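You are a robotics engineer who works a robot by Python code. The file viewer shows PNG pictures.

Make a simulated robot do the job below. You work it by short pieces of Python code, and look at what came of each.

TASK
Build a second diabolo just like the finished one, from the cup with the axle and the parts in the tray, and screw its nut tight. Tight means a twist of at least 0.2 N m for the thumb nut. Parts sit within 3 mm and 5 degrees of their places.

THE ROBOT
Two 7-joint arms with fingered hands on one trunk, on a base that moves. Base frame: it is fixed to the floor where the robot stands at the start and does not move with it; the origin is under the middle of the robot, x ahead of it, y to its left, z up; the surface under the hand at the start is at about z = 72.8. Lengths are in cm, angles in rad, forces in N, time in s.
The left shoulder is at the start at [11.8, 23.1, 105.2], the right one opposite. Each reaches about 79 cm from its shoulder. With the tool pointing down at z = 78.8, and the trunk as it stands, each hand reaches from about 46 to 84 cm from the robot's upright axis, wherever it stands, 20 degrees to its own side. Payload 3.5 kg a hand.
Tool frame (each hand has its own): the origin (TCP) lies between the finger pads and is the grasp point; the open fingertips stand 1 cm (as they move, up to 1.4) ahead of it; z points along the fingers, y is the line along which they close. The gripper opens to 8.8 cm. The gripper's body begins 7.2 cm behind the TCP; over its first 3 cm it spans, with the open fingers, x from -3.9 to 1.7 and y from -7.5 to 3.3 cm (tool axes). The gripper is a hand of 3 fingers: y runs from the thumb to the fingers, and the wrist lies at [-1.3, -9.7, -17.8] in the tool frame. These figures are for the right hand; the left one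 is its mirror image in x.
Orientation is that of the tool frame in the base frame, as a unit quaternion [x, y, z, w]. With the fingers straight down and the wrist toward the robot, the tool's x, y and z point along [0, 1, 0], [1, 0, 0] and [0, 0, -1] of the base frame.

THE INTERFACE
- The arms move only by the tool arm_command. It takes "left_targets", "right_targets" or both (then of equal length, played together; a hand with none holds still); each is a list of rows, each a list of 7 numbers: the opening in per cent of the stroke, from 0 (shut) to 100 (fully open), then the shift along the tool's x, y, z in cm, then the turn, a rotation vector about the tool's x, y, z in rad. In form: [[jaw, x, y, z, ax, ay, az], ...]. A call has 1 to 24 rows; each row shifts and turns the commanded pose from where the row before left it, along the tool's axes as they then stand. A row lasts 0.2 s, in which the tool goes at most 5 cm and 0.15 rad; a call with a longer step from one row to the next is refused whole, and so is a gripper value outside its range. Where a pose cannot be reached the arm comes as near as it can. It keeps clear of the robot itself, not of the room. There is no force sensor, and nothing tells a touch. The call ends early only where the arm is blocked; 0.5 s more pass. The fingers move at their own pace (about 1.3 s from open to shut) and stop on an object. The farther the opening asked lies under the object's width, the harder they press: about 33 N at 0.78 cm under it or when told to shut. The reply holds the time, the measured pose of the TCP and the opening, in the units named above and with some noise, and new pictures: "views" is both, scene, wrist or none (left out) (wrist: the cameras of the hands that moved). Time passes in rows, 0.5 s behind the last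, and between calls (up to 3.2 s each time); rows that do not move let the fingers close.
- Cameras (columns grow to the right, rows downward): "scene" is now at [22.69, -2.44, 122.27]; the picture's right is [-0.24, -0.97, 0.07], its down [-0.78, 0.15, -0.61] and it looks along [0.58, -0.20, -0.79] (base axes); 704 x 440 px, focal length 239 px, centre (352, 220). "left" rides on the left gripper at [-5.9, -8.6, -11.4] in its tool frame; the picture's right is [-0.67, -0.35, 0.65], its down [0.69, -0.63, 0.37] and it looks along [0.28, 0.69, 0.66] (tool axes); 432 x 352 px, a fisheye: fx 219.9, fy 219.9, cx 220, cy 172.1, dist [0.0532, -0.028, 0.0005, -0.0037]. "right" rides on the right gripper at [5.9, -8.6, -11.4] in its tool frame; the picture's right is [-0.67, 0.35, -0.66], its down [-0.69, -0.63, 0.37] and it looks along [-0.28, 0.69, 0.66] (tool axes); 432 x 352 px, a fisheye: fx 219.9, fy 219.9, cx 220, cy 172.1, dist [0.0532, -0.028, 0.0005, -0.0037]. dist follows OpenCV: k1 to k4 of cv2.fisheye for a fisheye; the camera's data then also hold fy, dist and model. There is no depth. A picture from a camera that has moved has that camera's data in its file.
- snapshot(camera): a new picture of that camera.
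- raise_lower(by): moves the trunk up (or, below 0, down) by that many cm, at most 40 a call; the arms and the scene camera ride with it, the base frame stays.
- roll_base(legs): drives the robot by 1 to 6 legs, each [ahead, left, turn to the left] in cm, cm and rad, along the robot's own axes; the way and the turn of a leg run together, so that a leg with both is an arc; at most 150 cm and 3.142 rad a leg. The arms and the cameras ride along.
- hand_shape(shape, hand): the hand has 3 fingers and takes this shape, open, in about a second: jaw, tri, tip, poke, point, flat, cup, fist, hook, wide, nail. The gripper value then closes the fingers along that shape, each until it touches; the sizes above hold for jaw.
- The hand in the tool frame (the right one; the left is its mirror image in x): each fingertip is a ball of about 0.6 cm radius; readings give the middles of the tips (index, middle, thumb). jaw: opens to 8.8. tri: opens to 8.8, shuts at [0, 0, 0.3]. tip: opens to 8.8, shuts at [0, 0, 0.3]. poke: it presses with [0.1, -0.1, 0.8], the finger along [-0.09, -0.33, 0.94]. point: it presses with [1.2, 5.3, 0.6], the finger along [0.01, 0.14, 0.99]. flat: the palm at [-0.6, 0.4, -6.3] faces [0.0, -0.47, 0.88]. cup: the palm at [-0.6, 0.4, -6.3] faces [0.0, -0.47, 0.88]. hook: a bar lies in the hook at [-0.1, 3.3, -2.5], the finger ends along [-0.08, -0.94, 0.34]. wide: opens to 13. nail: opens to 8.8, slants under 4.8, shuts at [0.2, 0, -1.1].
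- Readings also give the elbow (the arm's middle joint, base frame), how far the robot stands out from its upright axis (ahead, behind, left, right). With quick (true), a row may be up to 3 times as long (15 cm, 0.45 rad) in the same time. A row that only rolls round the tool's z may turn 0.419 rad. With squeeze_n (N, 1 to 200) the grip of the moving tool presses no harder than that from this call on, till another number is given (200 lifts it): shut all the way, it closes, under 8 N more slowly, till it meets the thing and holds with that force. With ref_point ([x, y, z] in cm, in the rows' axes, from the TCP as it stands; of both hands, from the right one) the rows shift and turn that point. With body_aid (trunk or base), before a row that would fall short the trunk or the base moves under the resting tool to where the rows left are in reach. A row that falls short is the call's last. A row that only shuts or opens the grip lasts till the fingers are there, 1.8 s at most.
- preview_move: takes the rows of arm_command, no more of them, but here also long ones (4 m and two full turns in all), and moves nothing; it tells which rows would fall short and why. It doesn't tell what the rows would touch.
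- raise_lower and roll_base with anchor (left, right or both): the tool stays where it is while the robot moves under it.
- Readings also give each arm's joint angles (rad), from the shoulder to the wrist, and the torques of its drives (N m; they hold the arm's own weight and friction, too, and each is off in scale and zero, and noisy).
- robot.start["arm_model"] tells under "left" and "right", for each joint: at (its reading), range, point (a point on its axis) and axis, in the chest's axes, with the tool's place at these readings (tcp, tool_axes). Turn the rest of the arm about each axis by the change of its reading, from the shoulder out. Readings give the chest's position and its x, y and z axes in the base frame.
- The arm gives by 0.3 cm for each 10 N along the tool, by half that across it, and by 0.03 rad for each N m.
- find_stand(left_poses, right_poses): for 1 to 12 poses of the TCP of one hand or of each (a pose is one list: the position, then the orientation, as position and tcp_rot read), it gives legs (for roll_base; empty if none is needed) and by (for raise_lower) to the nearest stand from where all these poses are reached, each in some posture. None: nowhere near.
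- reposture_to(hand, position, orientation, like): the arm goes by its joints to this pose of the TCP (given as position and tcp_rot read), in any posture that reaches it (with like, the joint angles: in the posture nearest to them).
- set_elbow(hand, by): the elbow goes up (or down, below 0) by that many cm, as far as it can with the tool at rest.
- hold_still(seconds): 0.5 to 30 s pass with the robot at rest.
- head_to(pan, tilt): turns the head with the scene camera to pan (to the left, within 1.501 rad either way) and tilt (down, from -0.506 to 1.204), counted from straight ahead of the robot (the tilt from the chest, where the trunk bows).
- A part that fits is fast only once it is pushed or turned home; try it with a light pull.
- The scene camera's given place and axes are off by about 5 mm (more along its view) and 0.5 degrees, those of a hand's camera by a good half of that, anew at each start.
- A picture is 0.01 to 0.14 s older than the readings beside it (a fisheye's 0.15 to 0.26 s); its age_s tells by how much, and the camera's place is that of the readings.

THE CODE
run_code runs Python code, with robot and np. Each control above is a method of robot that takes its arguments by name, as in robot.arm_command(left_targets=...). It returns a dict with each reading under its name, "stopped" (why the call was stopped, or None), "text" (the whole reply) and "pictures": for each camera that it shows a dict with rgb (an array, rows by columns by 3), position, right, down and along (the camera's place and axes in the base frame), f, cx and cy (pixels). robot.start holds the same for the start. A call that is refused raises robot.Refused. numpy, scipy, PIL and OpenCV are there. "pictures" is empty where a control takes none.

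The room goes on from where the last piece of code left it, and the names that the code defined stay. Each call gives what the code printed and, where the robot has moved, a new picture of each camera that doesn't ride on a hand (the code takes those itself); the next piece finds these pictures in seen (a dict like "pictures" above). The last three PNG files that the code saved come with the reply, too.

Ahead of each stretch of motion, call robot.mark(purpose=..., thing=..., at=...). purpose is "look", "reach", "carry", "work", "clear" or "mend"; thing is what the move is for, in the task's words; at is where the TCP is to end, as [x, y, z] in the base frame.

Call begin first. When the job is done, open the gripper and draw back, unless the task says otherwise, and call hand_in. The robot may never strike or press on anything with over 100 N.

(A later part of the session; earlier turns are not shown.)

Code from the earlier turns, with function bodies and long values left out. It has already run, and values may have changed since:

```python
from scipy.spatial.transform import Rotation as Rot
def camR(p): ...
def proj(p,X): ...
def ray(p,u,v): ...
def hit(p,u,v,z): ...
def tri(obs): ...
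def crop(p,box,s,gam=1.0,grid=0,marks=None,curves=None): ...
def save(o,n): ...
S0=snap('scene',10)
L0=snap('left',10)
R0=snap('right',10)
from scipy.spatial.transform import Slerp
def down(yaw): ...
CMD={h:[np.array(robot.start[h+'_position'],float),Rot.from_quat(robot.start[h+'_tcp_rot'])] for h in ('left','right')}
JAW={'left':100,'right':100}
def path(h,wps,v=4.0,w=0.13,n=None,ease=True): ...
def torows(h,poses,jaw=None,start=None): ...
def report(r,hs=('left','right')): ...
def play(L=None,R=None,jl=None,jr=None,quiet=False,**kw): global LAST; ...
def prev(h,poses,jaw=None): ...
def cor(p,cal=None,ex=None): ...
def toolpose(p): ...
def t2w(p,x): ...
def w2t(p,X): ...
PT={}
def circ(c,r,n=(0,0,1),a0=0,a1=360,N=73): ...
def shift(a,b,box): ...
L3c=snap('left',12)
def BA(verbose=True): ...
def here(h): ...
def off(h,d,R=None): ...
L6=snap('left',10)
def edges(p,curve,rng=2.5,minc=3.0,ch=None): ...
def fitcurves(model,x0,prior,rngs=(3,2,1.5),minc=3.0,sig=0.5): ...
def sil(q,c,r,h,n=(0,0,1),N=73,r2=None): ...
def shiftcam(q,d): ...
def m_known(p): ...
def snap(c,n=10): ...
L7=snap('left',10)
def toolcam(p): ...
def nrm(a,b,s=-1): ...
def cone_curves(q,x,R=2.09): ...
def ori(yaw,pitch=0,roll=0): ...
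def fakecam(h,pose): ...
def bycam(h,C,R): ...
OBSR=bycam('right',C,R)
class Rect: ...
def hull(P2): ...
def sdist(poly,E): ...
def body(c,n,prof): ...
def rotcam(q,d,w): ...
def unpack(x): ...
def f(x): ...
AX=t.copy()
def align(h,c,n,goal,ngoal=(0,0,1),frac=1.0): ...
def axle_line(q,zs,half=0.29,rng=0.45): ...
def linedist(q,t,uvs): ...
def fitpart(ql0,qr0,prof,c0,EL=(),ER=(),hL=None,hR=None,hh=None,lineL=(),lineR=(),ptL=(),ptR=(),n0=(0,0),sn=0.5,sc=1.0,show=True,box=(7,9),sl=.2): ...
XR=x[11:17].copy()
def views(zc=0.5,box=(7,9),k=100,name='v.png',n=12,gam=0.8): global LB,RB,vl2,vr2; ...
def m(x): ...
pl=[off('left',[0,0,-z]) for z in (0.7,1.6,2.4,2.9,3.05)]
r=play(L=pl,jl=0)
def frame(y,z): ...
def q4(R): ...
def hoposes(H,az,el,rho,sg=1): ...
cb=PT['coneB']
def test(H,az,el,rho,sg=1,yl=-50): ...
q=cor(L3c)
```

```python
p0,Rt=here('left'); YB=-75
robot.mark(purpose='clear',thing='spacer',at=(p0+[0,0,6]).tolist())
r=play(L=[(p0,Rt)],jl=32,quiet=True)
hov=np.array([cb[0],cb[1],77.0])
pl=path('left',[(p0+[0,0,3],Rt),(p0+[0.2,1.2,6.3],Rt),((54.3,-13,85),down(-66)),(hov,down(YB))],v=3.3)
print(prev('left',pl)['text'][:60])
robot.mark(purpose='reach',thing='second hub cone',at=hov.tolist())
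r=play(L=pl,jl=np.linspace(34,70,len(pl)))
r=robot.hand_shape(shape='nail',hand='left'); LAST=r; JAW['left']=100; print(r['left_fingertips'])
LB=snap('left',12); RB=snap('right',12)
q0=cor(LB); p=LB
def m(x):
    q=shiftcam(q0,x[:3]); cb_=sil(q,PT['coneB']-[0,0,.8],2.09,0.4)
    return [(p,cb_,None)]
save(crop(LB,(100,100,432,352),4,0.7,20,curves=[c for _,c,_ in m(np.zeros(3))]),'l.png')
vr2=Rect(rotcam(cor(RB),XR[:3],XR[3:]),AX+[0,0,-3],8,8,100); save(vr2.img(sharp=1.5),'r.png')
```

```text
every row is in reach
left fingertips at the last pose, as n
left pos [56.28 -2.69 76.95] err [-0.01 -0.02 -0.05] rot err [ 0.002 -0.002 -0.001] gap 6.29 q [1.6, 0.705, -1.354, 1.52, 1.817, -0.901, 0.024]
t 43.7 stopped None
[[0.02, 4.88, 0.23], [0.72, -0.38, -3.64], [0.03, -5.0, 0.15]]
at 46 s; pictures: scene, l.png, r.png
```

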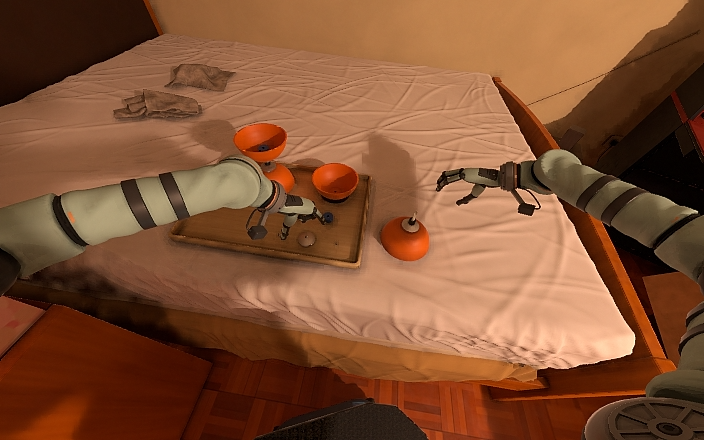

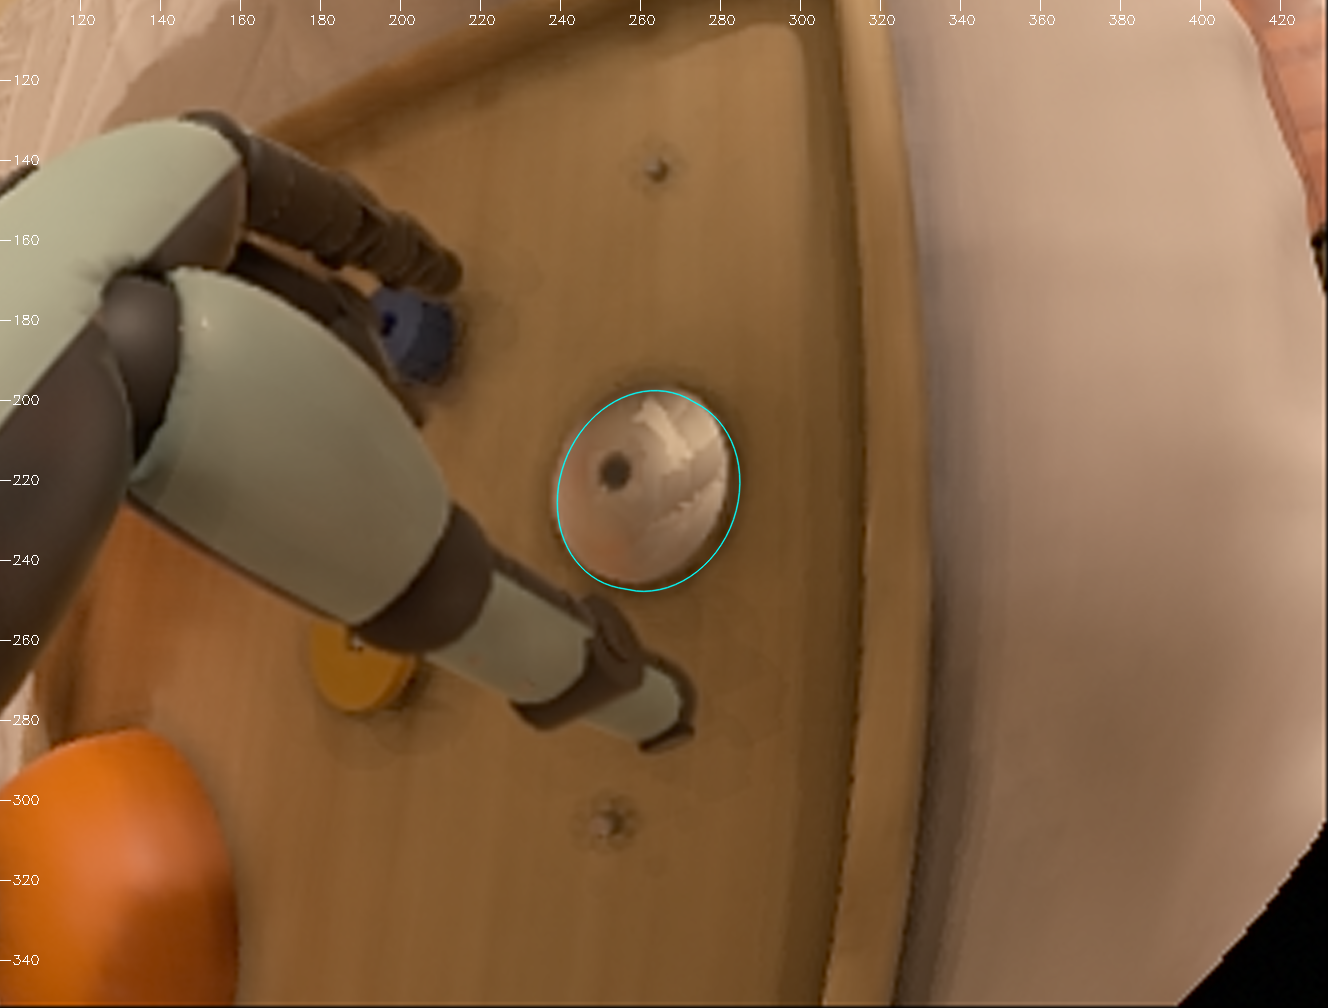

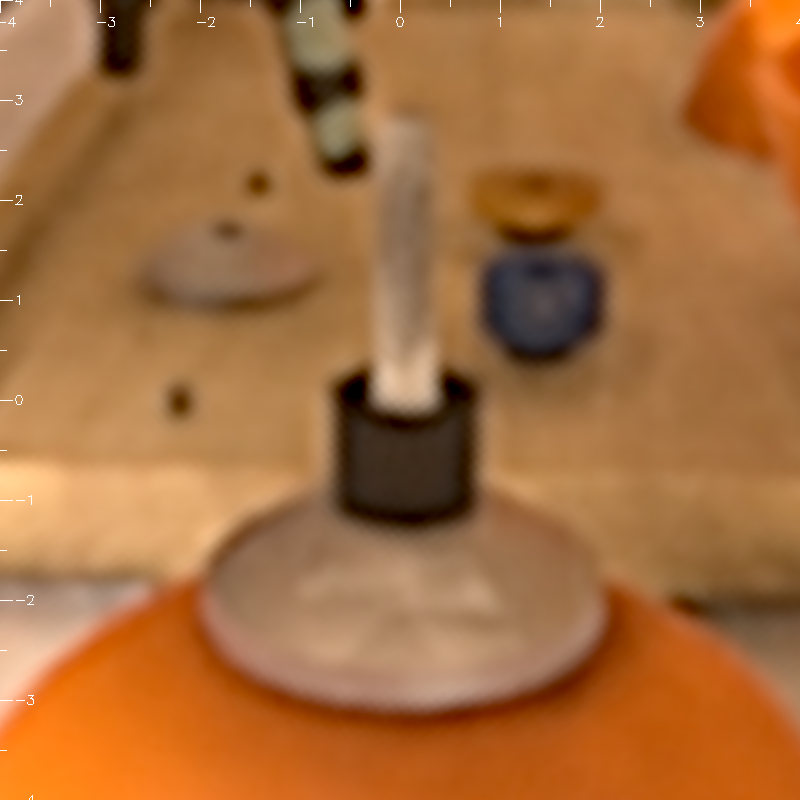

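```python
def toolhit(p,u,v,z): 
    q=toolcam(p); d=ray(q,u,v); return q['position']+d*(z-q['position'][2])/d[2]
print(toolhit(L7,224.5,209.3,-0.6),toolhit(L6,249.6,217.7,2.74))
ct=toolhit(LB,253.6,217.6,3.08); print(ct)
R_=down(YB); tg=CMD['left'][0]+R_.apply([ct[0]+0.05,ct[1]+0.08,0]); tg[2]=73.25; print(tg)
pl=path('left',[(tg,R_)],v=1.3); pl+=[pl[-1]]*2
r=play(L=pl,jl=[70,59,59,59,59,59][:len(pl)]); print(r['left_fingertips'],r['left_joint torques'])
LB=snap('left',12); qt=toolcam(LB)
save(np.hstack([crop(p_,(185,160,275,265),8,0.6,10,curves=cone_curves(qt,[-0.03,-0.04,0.2,0,0])) for p_ in (L7,LB)]),'l.png')
```

```text
[-0.02739687 -0.12002902 -0.6       ] [0.06489586 0.17125237 2.74      ]
[-0.09830244  0.14238206  3.08      ]
[56.30153109 -2.89261798 73.25      ]
left pos [56.16 -2.8  73.3 ] err [-0.14  0.09  0.05] rot err [ 0.002  0.    -0.001] gap 5.32 q [1.536, 0.663, -1.365, 1.471, 1.759, -0.852, -0.017]
t 49.6 stopped None
[[-0.03, 2.99, -0.74], [0.84, -0.33, -4.04], [0.02, -3.2, -0.81]] [14.64, 3.98, 6.25, 0.99, 0.0, 0.27, 0.02]
at 50 s; pictures: scene, l.png
```

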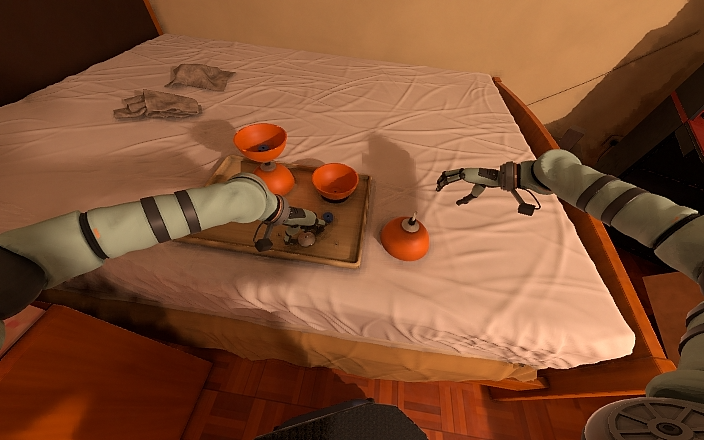

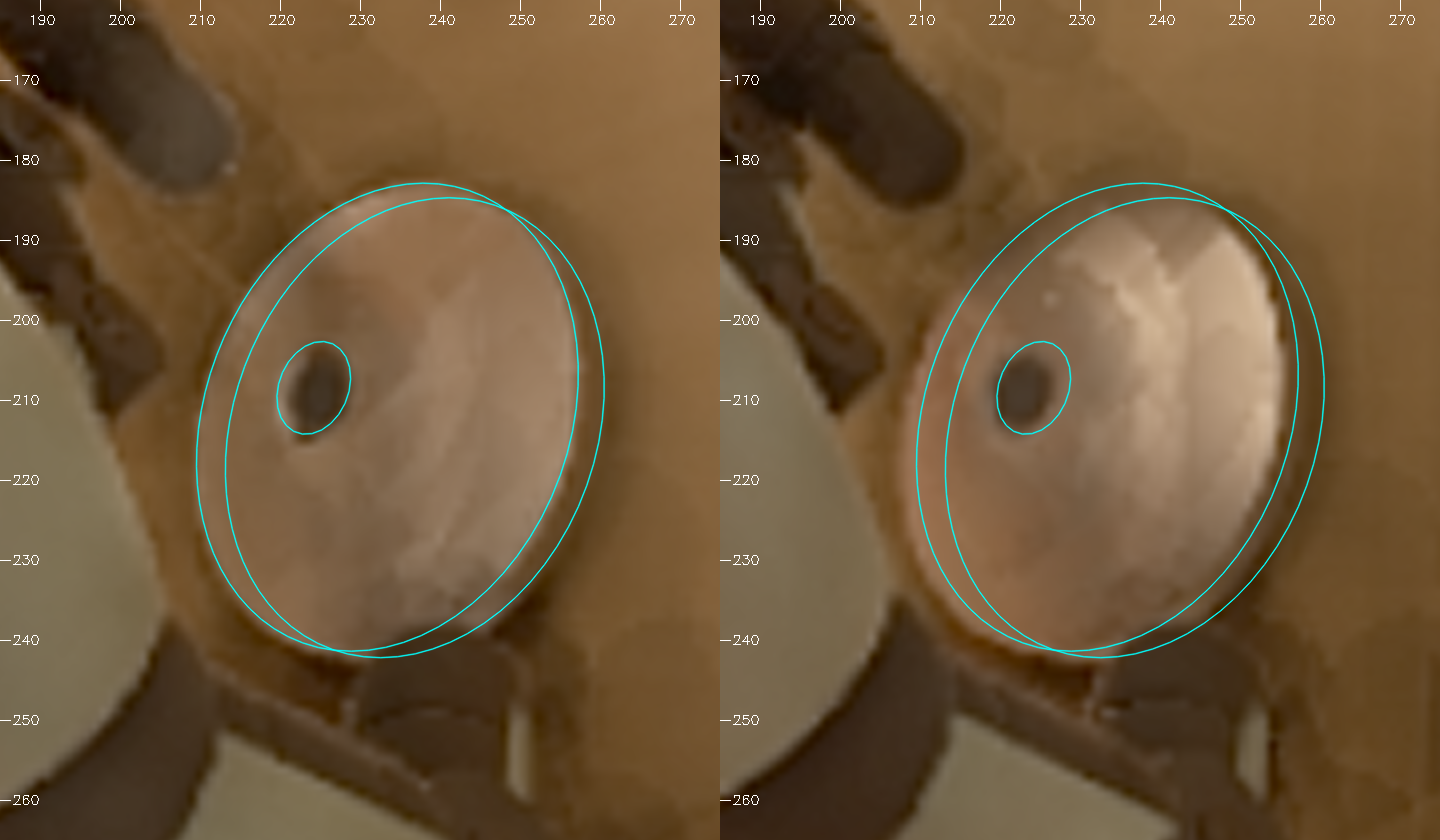

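```python
b=CMD['left'][0]+R_.apply([0.1,0.05,0]); b[2]=0
ps=[(b+[0,0,z],R_) for z in (72.7,72.3,72.15,72.15)]
r=play(L=ps,jl=[57,56,56,0],squeeze_n=5)
print(r['left_fingertips'],r['left_joint torques'])
LG=snap('left',6)
robot.mark(purpose='carry',thing='second hub cone',at=(b+[0,0,75]).tolist())
if 3.3<r['left_finger_gap']<4.4:
    ps=[off('left',[0,0,z]) for z in (0.5,1.2,2.0,2.8)]
    r=play(L=ps,jl=0); print(r['left_fingertips'])
LB=snap('left',12); qt=toolcam(LB)
save(np.hstack([crop(p_,(185,160,275,265),8,0.6,10,curves=cone_curves(qt,[-0.08,-0.1,-0.55,0,0])) for p_ in (LG,LB)]),'l.png')
```

```text
left pos [56.33 -2.7  72.41] err [-0.08  0.22  0.26] rot err [ 0.     0.    -0.001] gap 3.99 q [1.518, 0.649, -1.365, 1.449, 1.752, -0.841, -0.04]
t 51.2 stopped None
[[-0.14, 2.45, -1.15], [0.84, -0.33, -4.04], [-0.07, -2.56, -1.23]] [12.55, 3.8, 4.97, 1.09, -0.01, 0.01, 0.0]
left pos [56.42 -2.76 75.11] err [0.01 0.16 0.16] rot err [ 0.002 -0.002 -0.001] gap 3.39 q [1.578, 0.681, -1.374, 1.485, 1.798, -0.864, -0.009]
t 52.5 stopped None
[[-0.1, 2.28, -1.0], [0.72, -0.31, -4.46], [0.04, -2.45, -1.14]]
at 53 s; pictures: scene, l.png
```

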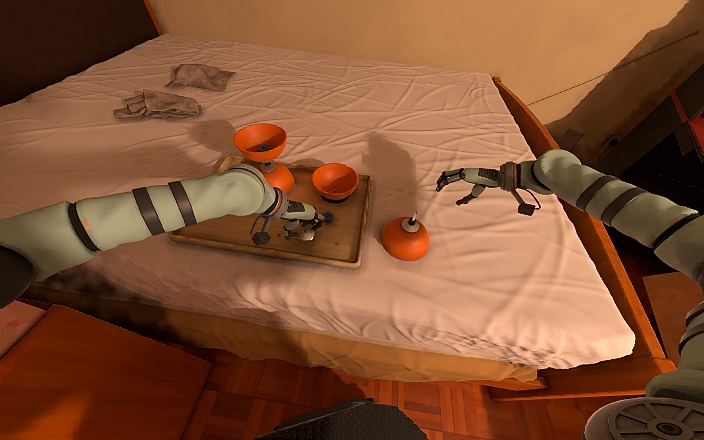

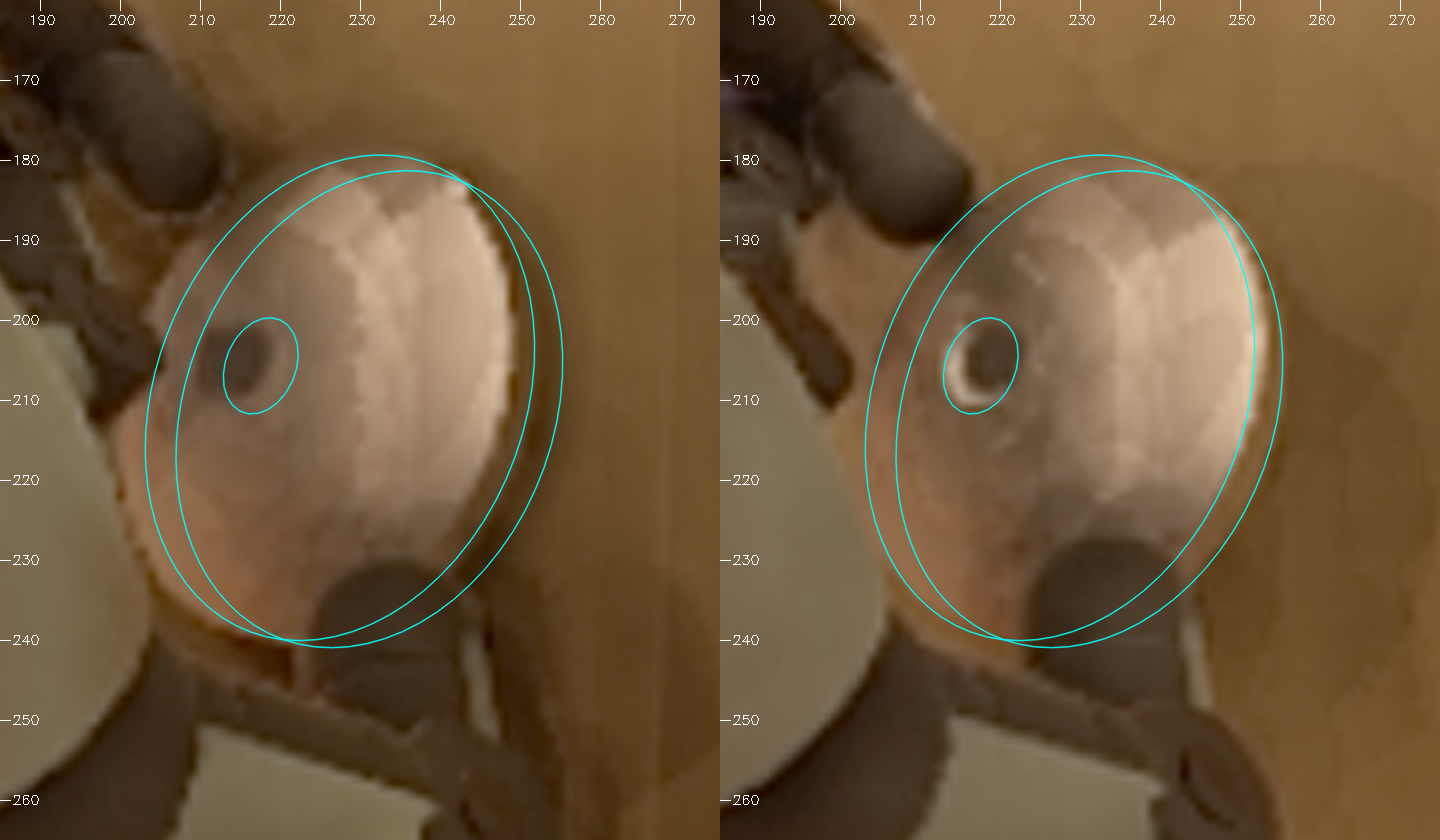

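```python
KP={'right':np.array([[0.5,5,.3],[0,-5,.3],[0,5,-3],[0,3,-7],[-1.3,-9.7,-17.8],[-1.3,-5,-12],[5.9,-8.6,-11.4]]),}
KP['left']=KP['right']*[-1,1,1]
KR=np.array([0.8,0.8,1,2,4.5,4.5,2.2])
def clear(h,poses):
    out={'bed':1e9,'axle':1e9,'fin':1e9,'cup':1e9}
    for t_,T in poses:
        X=t_+T.apply(KP[h]); out['bed']=min(out['bed'],(X[:,2]-KR).min()-74.7)
        for k,(c_,r_,top) in {'axle':(AX,0.3,AX[2]),'fin':(PT['fnut'],6.3,88.2),'cup':(PT['cuphole'],6.3,79)}.items():
            dh=np.maximum(np.hypot(*(X[:,:2]-c_[:2]).T)-r_,0); dv=np.maximum(X[:,2]-top,0); out[k]=min(out[k],(np.hypot(dh,dv)-KR).min())
    return {k:round(float(v),1) for k,v in out.items()}
a,b,zh=hoposes((57,0,91),-90,-10,20)
pl=path('left',[(CMD['left'][0]+[0.1,0.3,5],ori(-77,8)),a],v=2.5,w=0.11)
pre=(b[0]+5.0*zh,b[1])
Rm=Slerp([0,1],Rot.concatenate([CMD['right'][1],b[1]]))
pr=path('right',[((58.5,-37,89),Rm(0.2)),((58.5,-22,93.5),Rm(0.7)),pre],v=4,w=0.13)
print(len(pl),len(pr),clear('left',pl),clear('right',pr))
N=max(len(pl),len(pr))
print(robot.preview_move(left_targets=torows('left',pl+[pl[-1]]*(N-len(pl)),0),right_targets=torows('right',pr+[pr[-1]]*(N-len(pr)),66))['text'])
print((a[0]+a[1].apply(KP['left'])).round(1),(b[0]+b[1].apply(KP['right'])).round(1))
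```

```text
15 17 {'bed': 0.5, 'axle': 19.4, 'fin': 11.3, 'cup': 7.1} {'bed': 4.7, 'axle': 3.6, 'fin': 11.8, 'cup': 8.1}
every row is in reach
left fingertips at the last pose, as now bent (base frame): [[57.6, 0.7, 93.4], [57.5, 4.6, 91.3], [56.1, 1.6, 88.9]]
right fingertips at the last pose, as now bent (base frame): [[60.0, -4.6, 89.7], [59.5, -4.5, 88.4], [53.7, -5.0, 91.4]]
[[58.2 -1.1 95.7]
 [55.3  0.5 86.3]
 [58.7  2.1 96.1]
 [58.   6.4 95. ]
 [54.9 19.2 84.7]
 [56.5 12.7 88. ]
 [48.5 12.3 87. ]] [[ 61.9   0.3  89.8]
 [ 52.3  -0.2  92.7]
 [ 61.7  -2.9  88.8]
 [ 59.8  -6.9  88.7]
 [ 47.4 -18.1  89.9]
 [ 51.9 -12.1  89.4]
 [ 50.9 -12.9  97.3]]
at 53 s; pictures: scene
```

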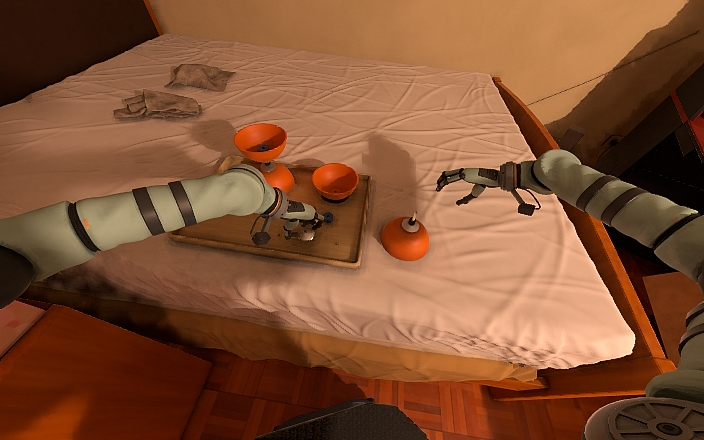

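```python
a,b,zh=hoposes((57,0,92),-90,-10,20)
pl=path('left',[(CMD['left'][0]+[0.1,0.3,5],ori(-77,8)),a],v=2.5,w=0.11)
pre=(b[0]+4.5*zh,b[1])
pr=path('right',[((58.5,-37,89.5),Rm(0.2)),((58.5,-22,94),Rm(0.7)),pre],v=4,w=0.13)
robot.mark(purpose='carry',thing='second hub cone',at=a[0].tolist())
r=play(L=pl,R=pr+[pr[-1]]*2,jl=0,jr=np.linspace(60,68,len(pr))); print(r['left_fingertips'],r['right_fingertips'],r['left_elbow'],r['right_elbow'])
LH=snap('left',12); RH=snap('right',12)
save(crop(LH,(130,110,330,290),5,0.7,10),'l.png'); save(crop(RH,(130,110,330,290),5,0.7,10),'r.png')
```

```text
left pos [56.98 -0.08 92.09] err [-0.02 -0.08  0.09] rot err [ 0.002  0.005 -0.002] gap 0.0 q [0.805, 0.318, -0.199, 1.501, 2.539, -1.004, -0.829]
right pos [56.81 -4.75 91.42] err [-0.19 -0.12  0.24] rot err [ 0.002 -0.003  0.002] gap 6.04 q [1.122, 1.124, -1.063, 1.948, 2.039, 0.134, 1.105]
t 57.4 stopped None
[[-0.36, 0.22, -1.01], [0.72, -0.16, -4.72], [-0.22, -0.58, -1.19]] [[0.52, 3.59, 0.37], [-0.9, 3.47, 0.24], [-0.01, -3.67, 0.28]] [28.46, 29.5, 78.83] [30.76, -45.54, 95.58]
at 57 s; pictures: scene, l.png, r.png
```

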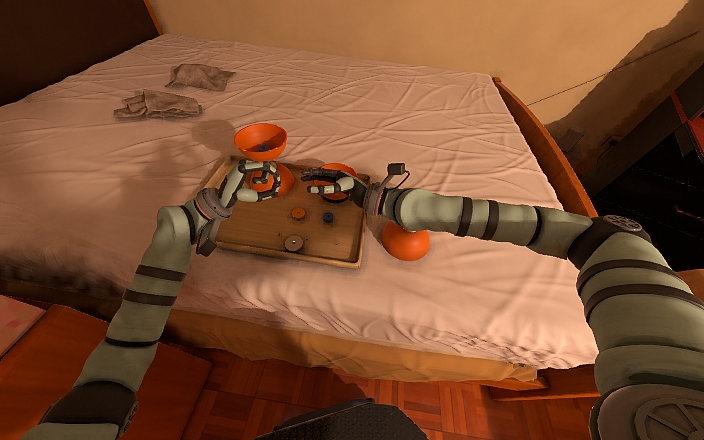

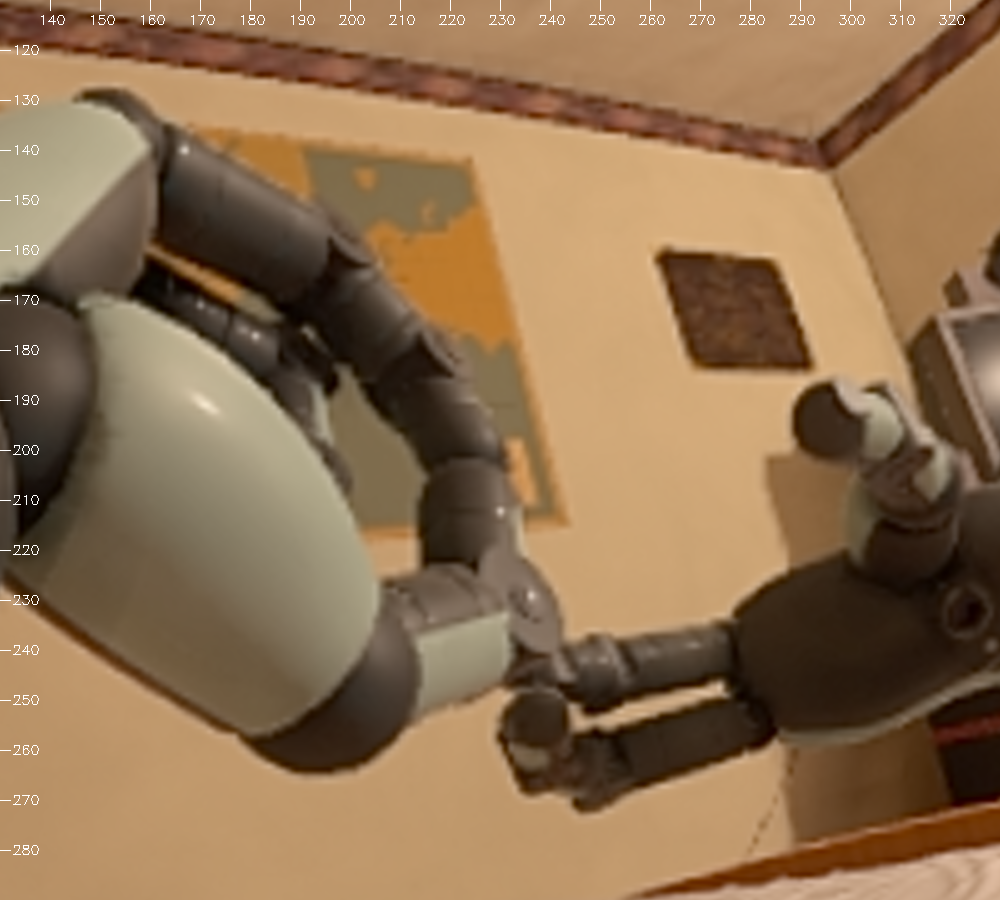

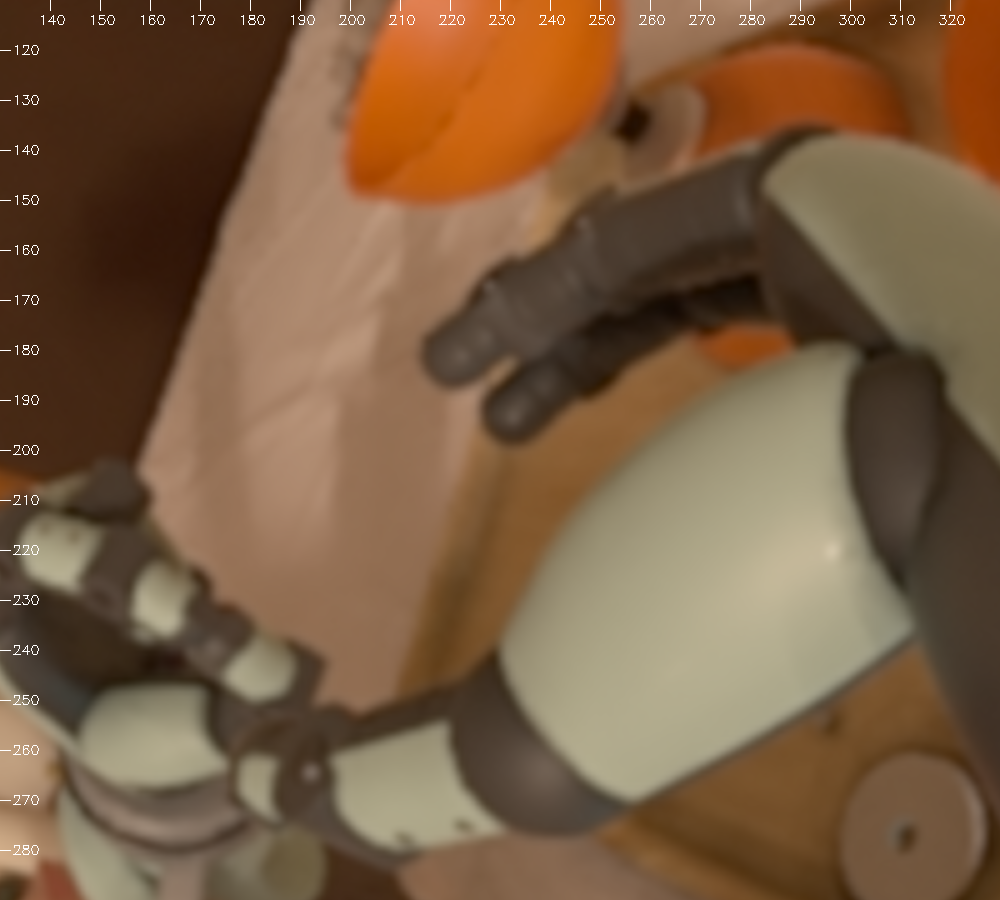

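```python
SH=snap('scene',8)
save(crop(RH,(270,230,360,320),10,0.7,10),'r.png'); save(crop(SH,(265,195,345,270),12,0.7,10),'s.png'); save(crop(LH,(0,0,432,352),3,0.7,20),'l.png')
print(tri([(cor(RH),311,277),(cor(SH),293.5,242.5)]))
```

```text
(array([55.07935147,  0.54094976, 73.96746571]), [array([0.21, 0.19]), array([-0.1 , -0.12])])
at 57 s; pictures: r.png, s.png, l.png
```

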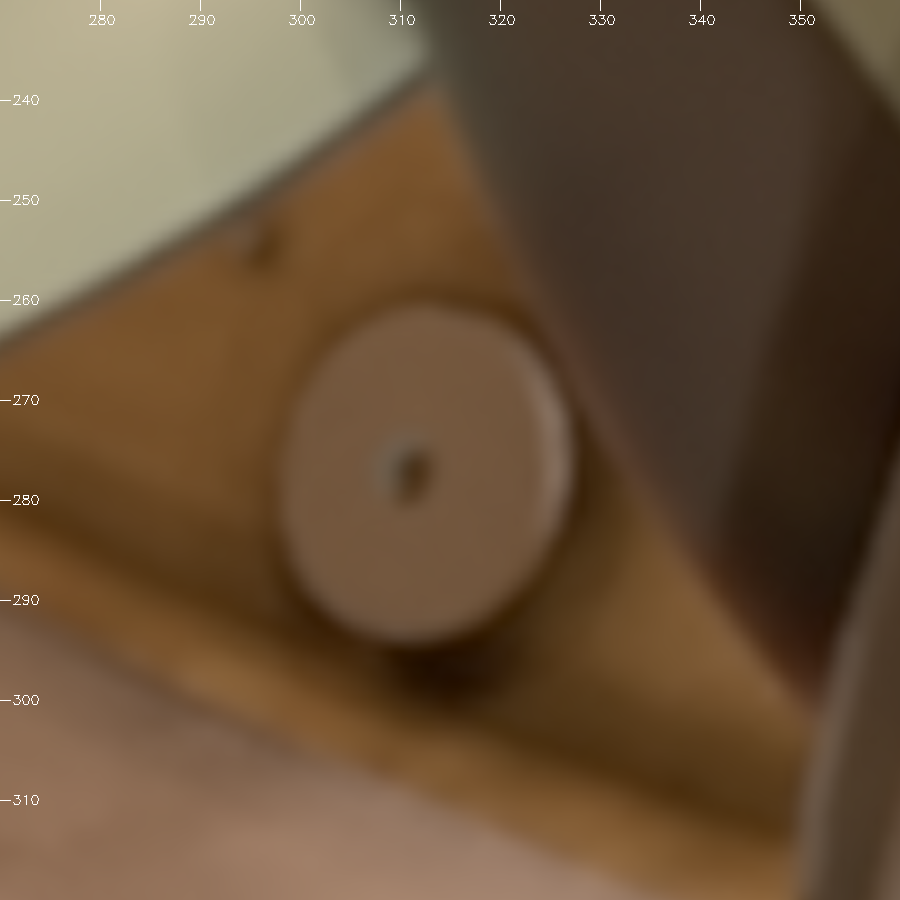

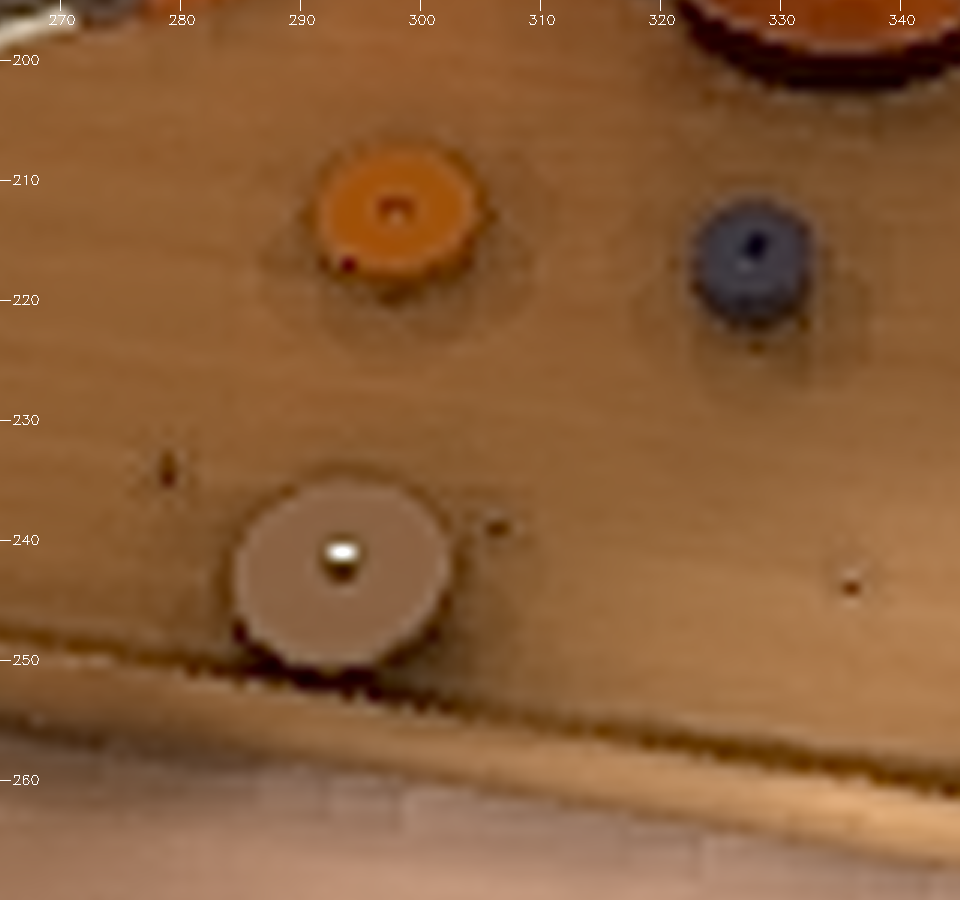

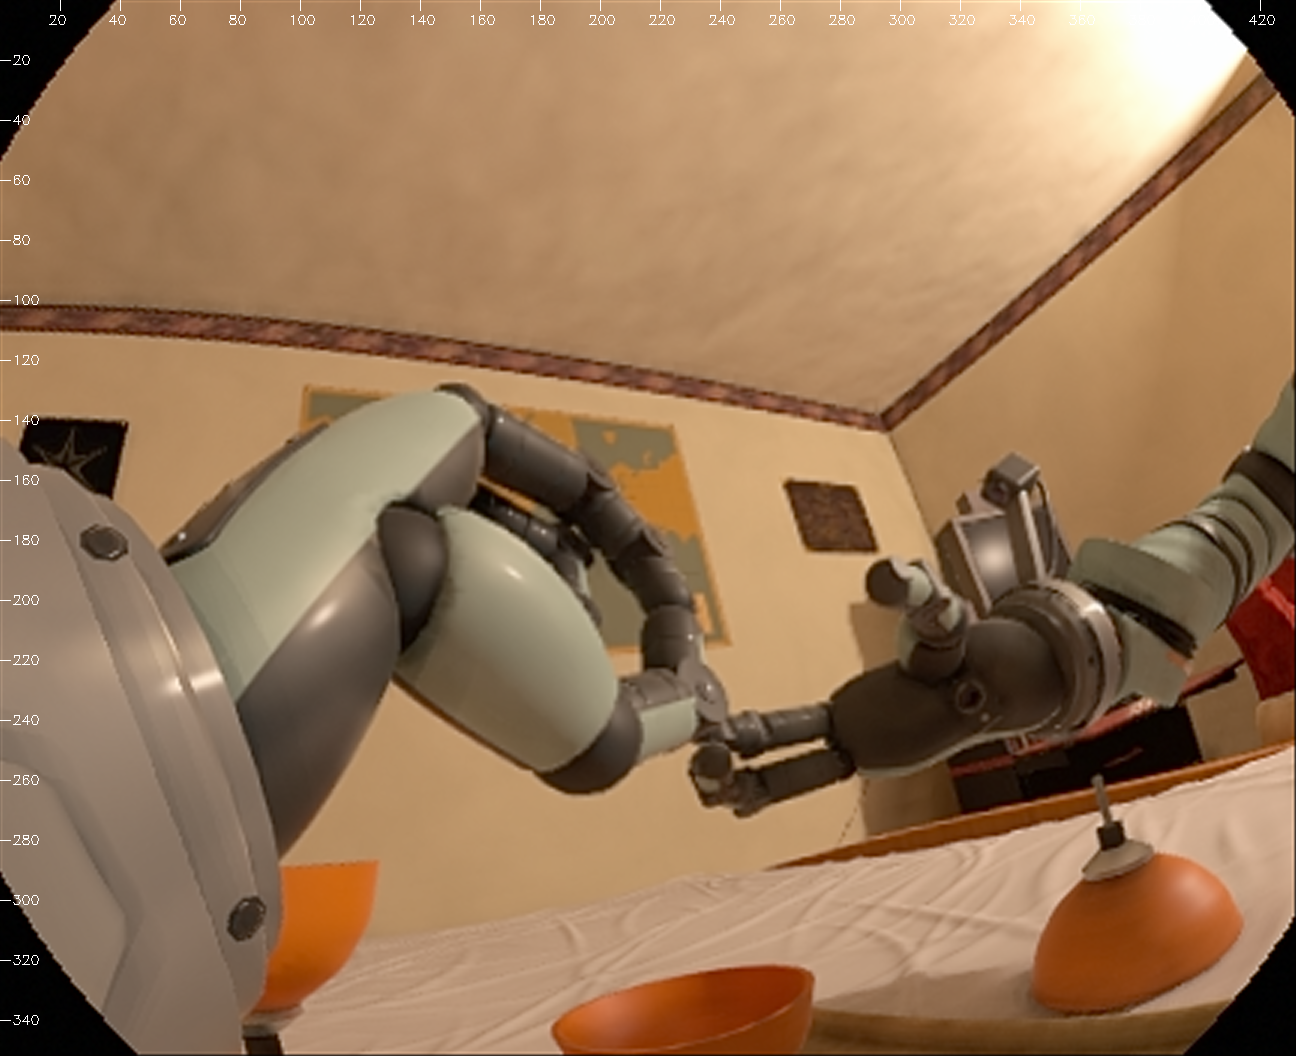

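```python
cB=np.array([55.08,0.54,73.97]); YB=-108
hov=np.array([cB[0],cB[1],78.0])
pl=path('left',[((56,2,88),ori(-100,35)),(hov,down(YB))],v=3,w=0.13)
pr=path('right',[((58.5,-22,94),Rm(0.7)),((58.5,-37,89.5),Rm(0.2)),OBSR],v=4,w=0.13)
N=max(len(pl),len(pr)); print(len(pl),len(pr),clear('left',pl),clear('right',pr))
pv=robot.preview_move(left_targets=torows('left',pl+[pl[-1]]*(N-len(pl))+[(hov-[0,0,4],down(YB))],60),right_targets=torows('right',pr+[pr[-1]]*(N-len(pr)+1),60))['text']; print(pv)
if pv.startswith('every'):
    robot.mark(purpose='mend',thing='second hub cone',at=hov.tolist())
    r=play(L=pl,R=pr,jl=np.linspace(10,85,len(pl)),jr=60,squeeze_n=10)
    r=robot.hand_shape(shape='jaw',hand='left'); LAST=r; JAW['left']=100; print(r['left_fingertips'],r['left_elbow'])
    LB=snap('left',12); RB=snap('right',12)
    q=cor(LB); save(crop(LB,(130,130,360,330),5,0.7,20,curves=[proj(q,circ(cB,2.09)),proj(q,circ(cB,.4))]),'l.png')
    vr2=Rect(rotcam(cor(RB),XR[:3],XR[3:]),AX+[0,0,-2],8,8,100); save(vr2.img(sharp=1.5),'r.png')
```

```text
13 17 {'bed': 2.2, 'axle': 22.2, 'fin': 9.8, 'cup': 12.3} {'bed': 3.0, 'axle': 4.6, 'fin': 12.8, 'cup': 9.8}
every row is in reach
left fingertips at the last pose, as now bent (base frame): [[54.6, 0.6, 75.0], [55.8, 0.6, 78.8], [55.0, 1.3, 75.2]]
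right fingertips at the last pose, as now bent (base frame): [[59.0, -36.9, 81.7], [60.0, -37.8, 81.8], [55.3, -42.5, 79.1]]
left pos [55.11  0.56 78.17] err [0.03 0.02 0.17] rot err [ 0.002 -0.002 -0.001] gap 7.5 q [1.344, 0.545, -0.824, 1.33, 2.124, -1.653, -0.499]
right pos [ 57.25 -39.98  80.79] err [-0.15  0.02  0.14] rot err [-0.     0.001 -0.003] gap 5.24 q [0.522, 1.031, 0.147, 1.41, 2.234, -1.45, -0.606]
t 61.4 stopped None
[[-0.47, 4.88, 0.23], [0.97, 4.36, 0.44], [0.0, -4.96, 0.14]] [39.08, 30.04, 92.55]
at 63 s; pictures: scene, l.png, r.png
```

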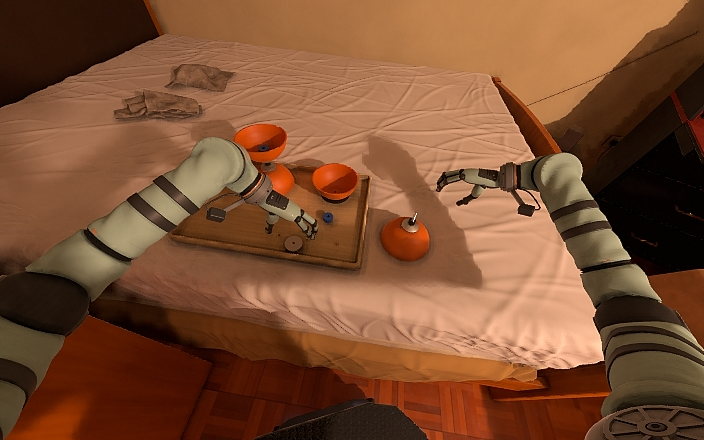

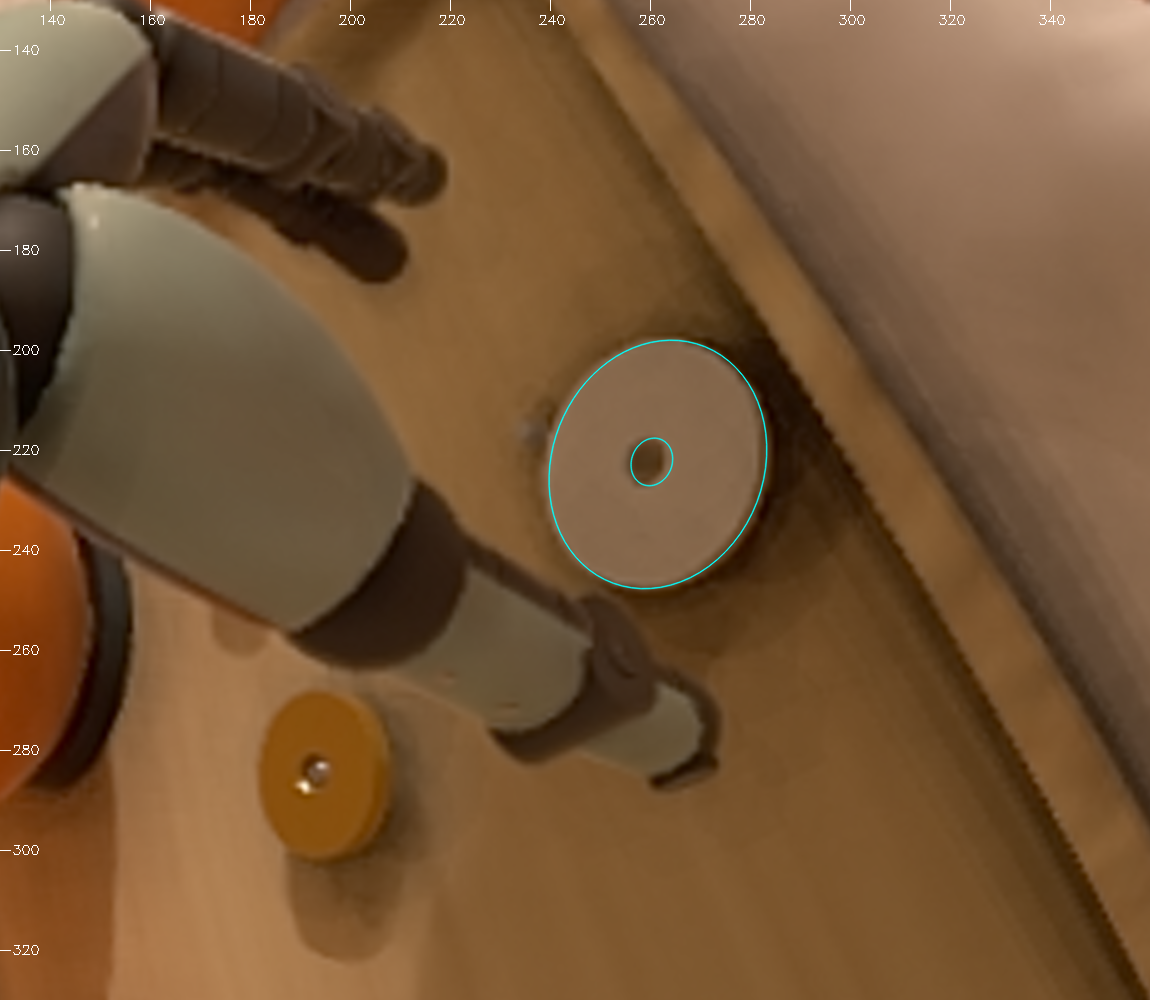

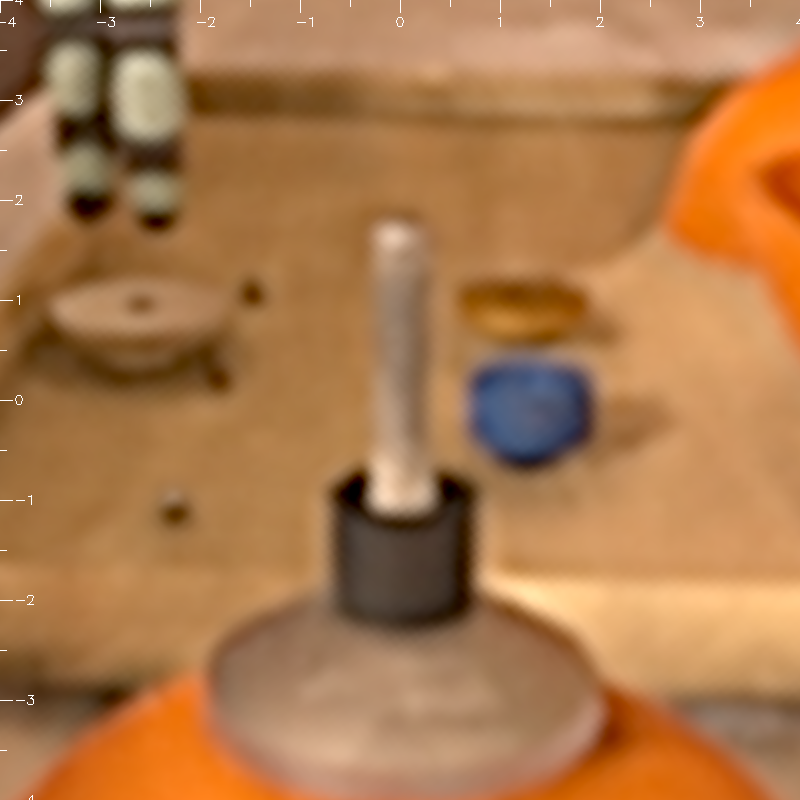

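```python
ct=toolhit(LB,259.9,222.2,4.25); print(ct)
R_=down(YB); tg=CMD['left'][0]+R_.apply([ct[0]-0.1,ct[1]+0.05,0]); tg[2]=73.85; print(tg)
pl=path('left',[(tg,R_)],v=1.3); pl+=[pl[-1]]*2
r=play(L=pl,jl=[80,68,62,62,62,62,62][:len(pl)]); print(r['left_fingertips'],r['left_joint torques'])
LB=snap('left',12); RB=snap('right',12); qt=toolcam(LB); p=LB
def m(x):
    c_=proj(qt,circ(x[:3],2.09,(0,0,-1))); return [(p,c_,(c_[:,1]<232)&(c_[:,0]>214))]
x,e,n=fitcurves(m,[0.1,0,0.1],[.3,.3,.15],rngs=(4,3,2)); print(x,e,n)
save(crop(LB,(185,160,275,265),8,0.6,10,curves=[c_ for _,c_,_ in m(x)],marks=proj(qt,r['left_fingertips'])),'l.png')
save(Rect(rotcam(cor(RB),XR[:3],XR[3:]),cB,10,10,80).img(sharp=2),'r.png')
```

```text
[0.07348357 0.1009939  4.25      ]
[55.00812169  0.4045903  73.85      ]
left pos [55.05  0.4  73.85] err [ 0.04 -0.    0.  ] rot err [ 0.002 -0.    -0.001] gap 5.42 q [1.281, 0.501, -0.829, 1.272, 2.053, -1.606, -0.586]
t 64.0 stopped None
[[-0.43, 3.32, 0.41], [0.92, 3.47, 0.29], [-0.04, -3.46, 0.3]] [14.46, 3.54, 5.04, 3.04, 0.24, 0.26, 0.01]
[-0.26784746 -0.77699184 -0.89804164] 0.4838780380455911 35
at 64 s; pictures: scene, l.png, r.png
```

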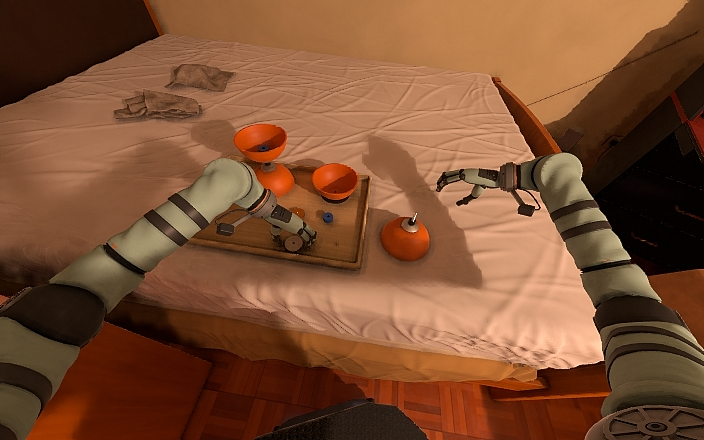

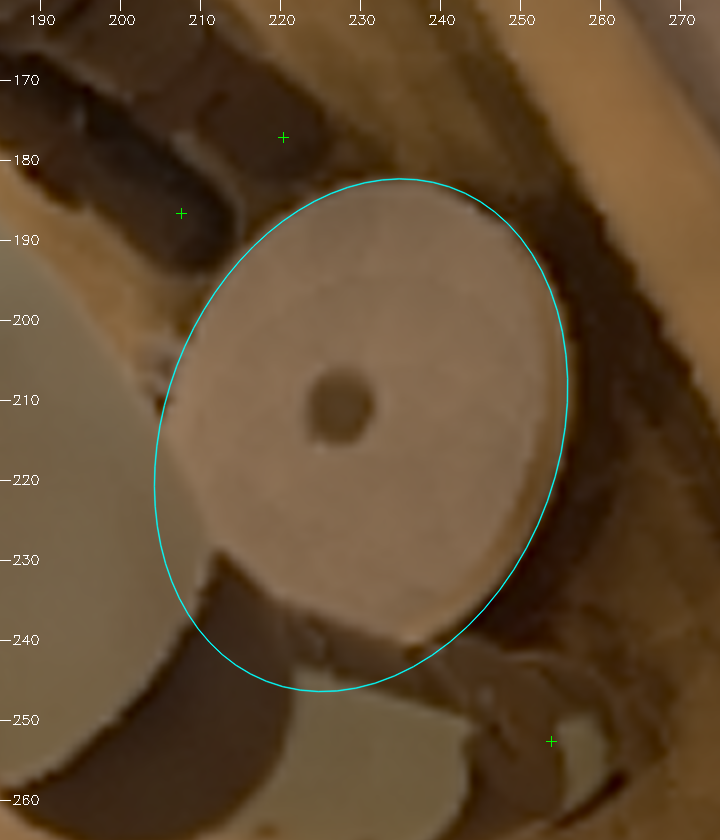

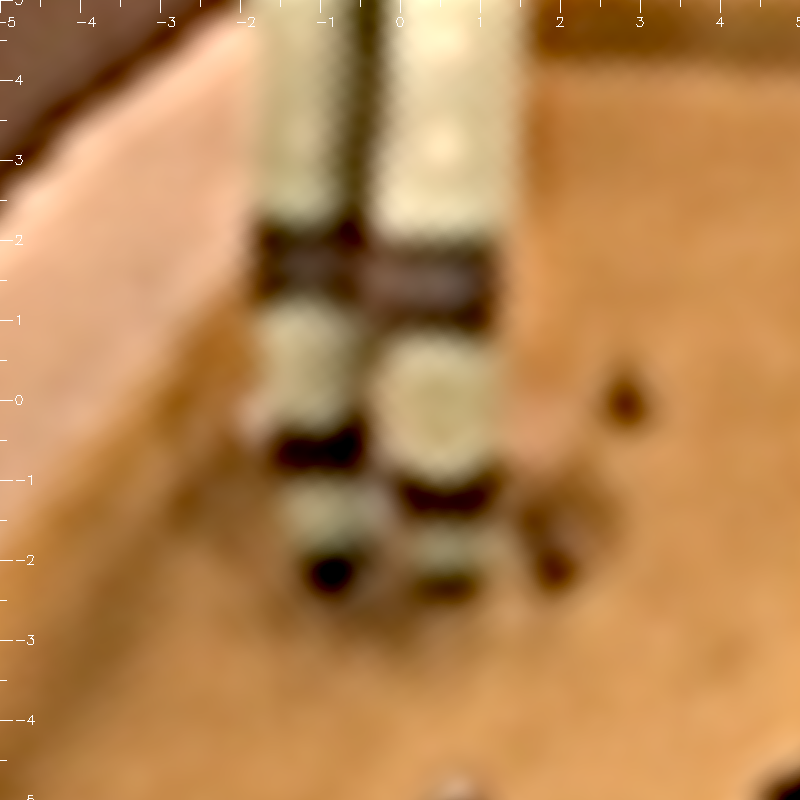

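```python
print(toolhit(LB,227.3,210.7,-0.08))
p=off('left',[0,0,0.15])
r=play(L=[p,p],jl=[56,0],squeeze_n=7); print(r['left_fingertips'])
LG=snap('left',6)
robot.mark(purpose='carry',thing='second hub cone',at=(p[0]+[0,0,2.5]).tolist())
if 3.3<r['left_finger_gap']<4.5:
    r=play(L=[off('left',[0,0,z]) for z in (0.5,1.4,2.5)],jl=0); print(r['left_fingertips'])
LB=snap('left',12)
cv=[proj(qt,circ([0.1,0,0.08],2.09,(0,0,-1))),proj(qt,circ([0.1,0,0.08],.4,(0,0,-1)))]
save(np.hstack([crop(p_,(185,160,275,265),8,0.6,10,curves=cv) for p_ in (LG,LB)]),'l.png')
```

```text
[ 0.09848772  0.03111693 -0.08      ]
left pos [54.94  0.61 73.86] err [-0.07  0.21 -0.14] rot err [ 0.002 -0.002 -0.001] gap 3.69 q [1.283, 0.504, -0.829, 1.279, 2.054, -1.606, -0.581]
t 65.5 stopped None
[[-0.53, 2.46, 0.35], [0.87, 2.41, 0.34], [0.03, -2.55, 0.21]]
left pos [54.92  0.43 76.54] err [-0.09  0.03  0.04] rot err [ 0.002 -0.002 -0.001] gap 3.55 q [1.321, 0.529, -0.826, 1.314, 2.096, -1.635, -0.525]
t 66.5 stopped None
[[-0.53, 2.46, 0.35], [0.87, 2.41, 0.34], [-0.03, -2.38, 0.29]]
at 67 s; pictures: scene, l.png
```

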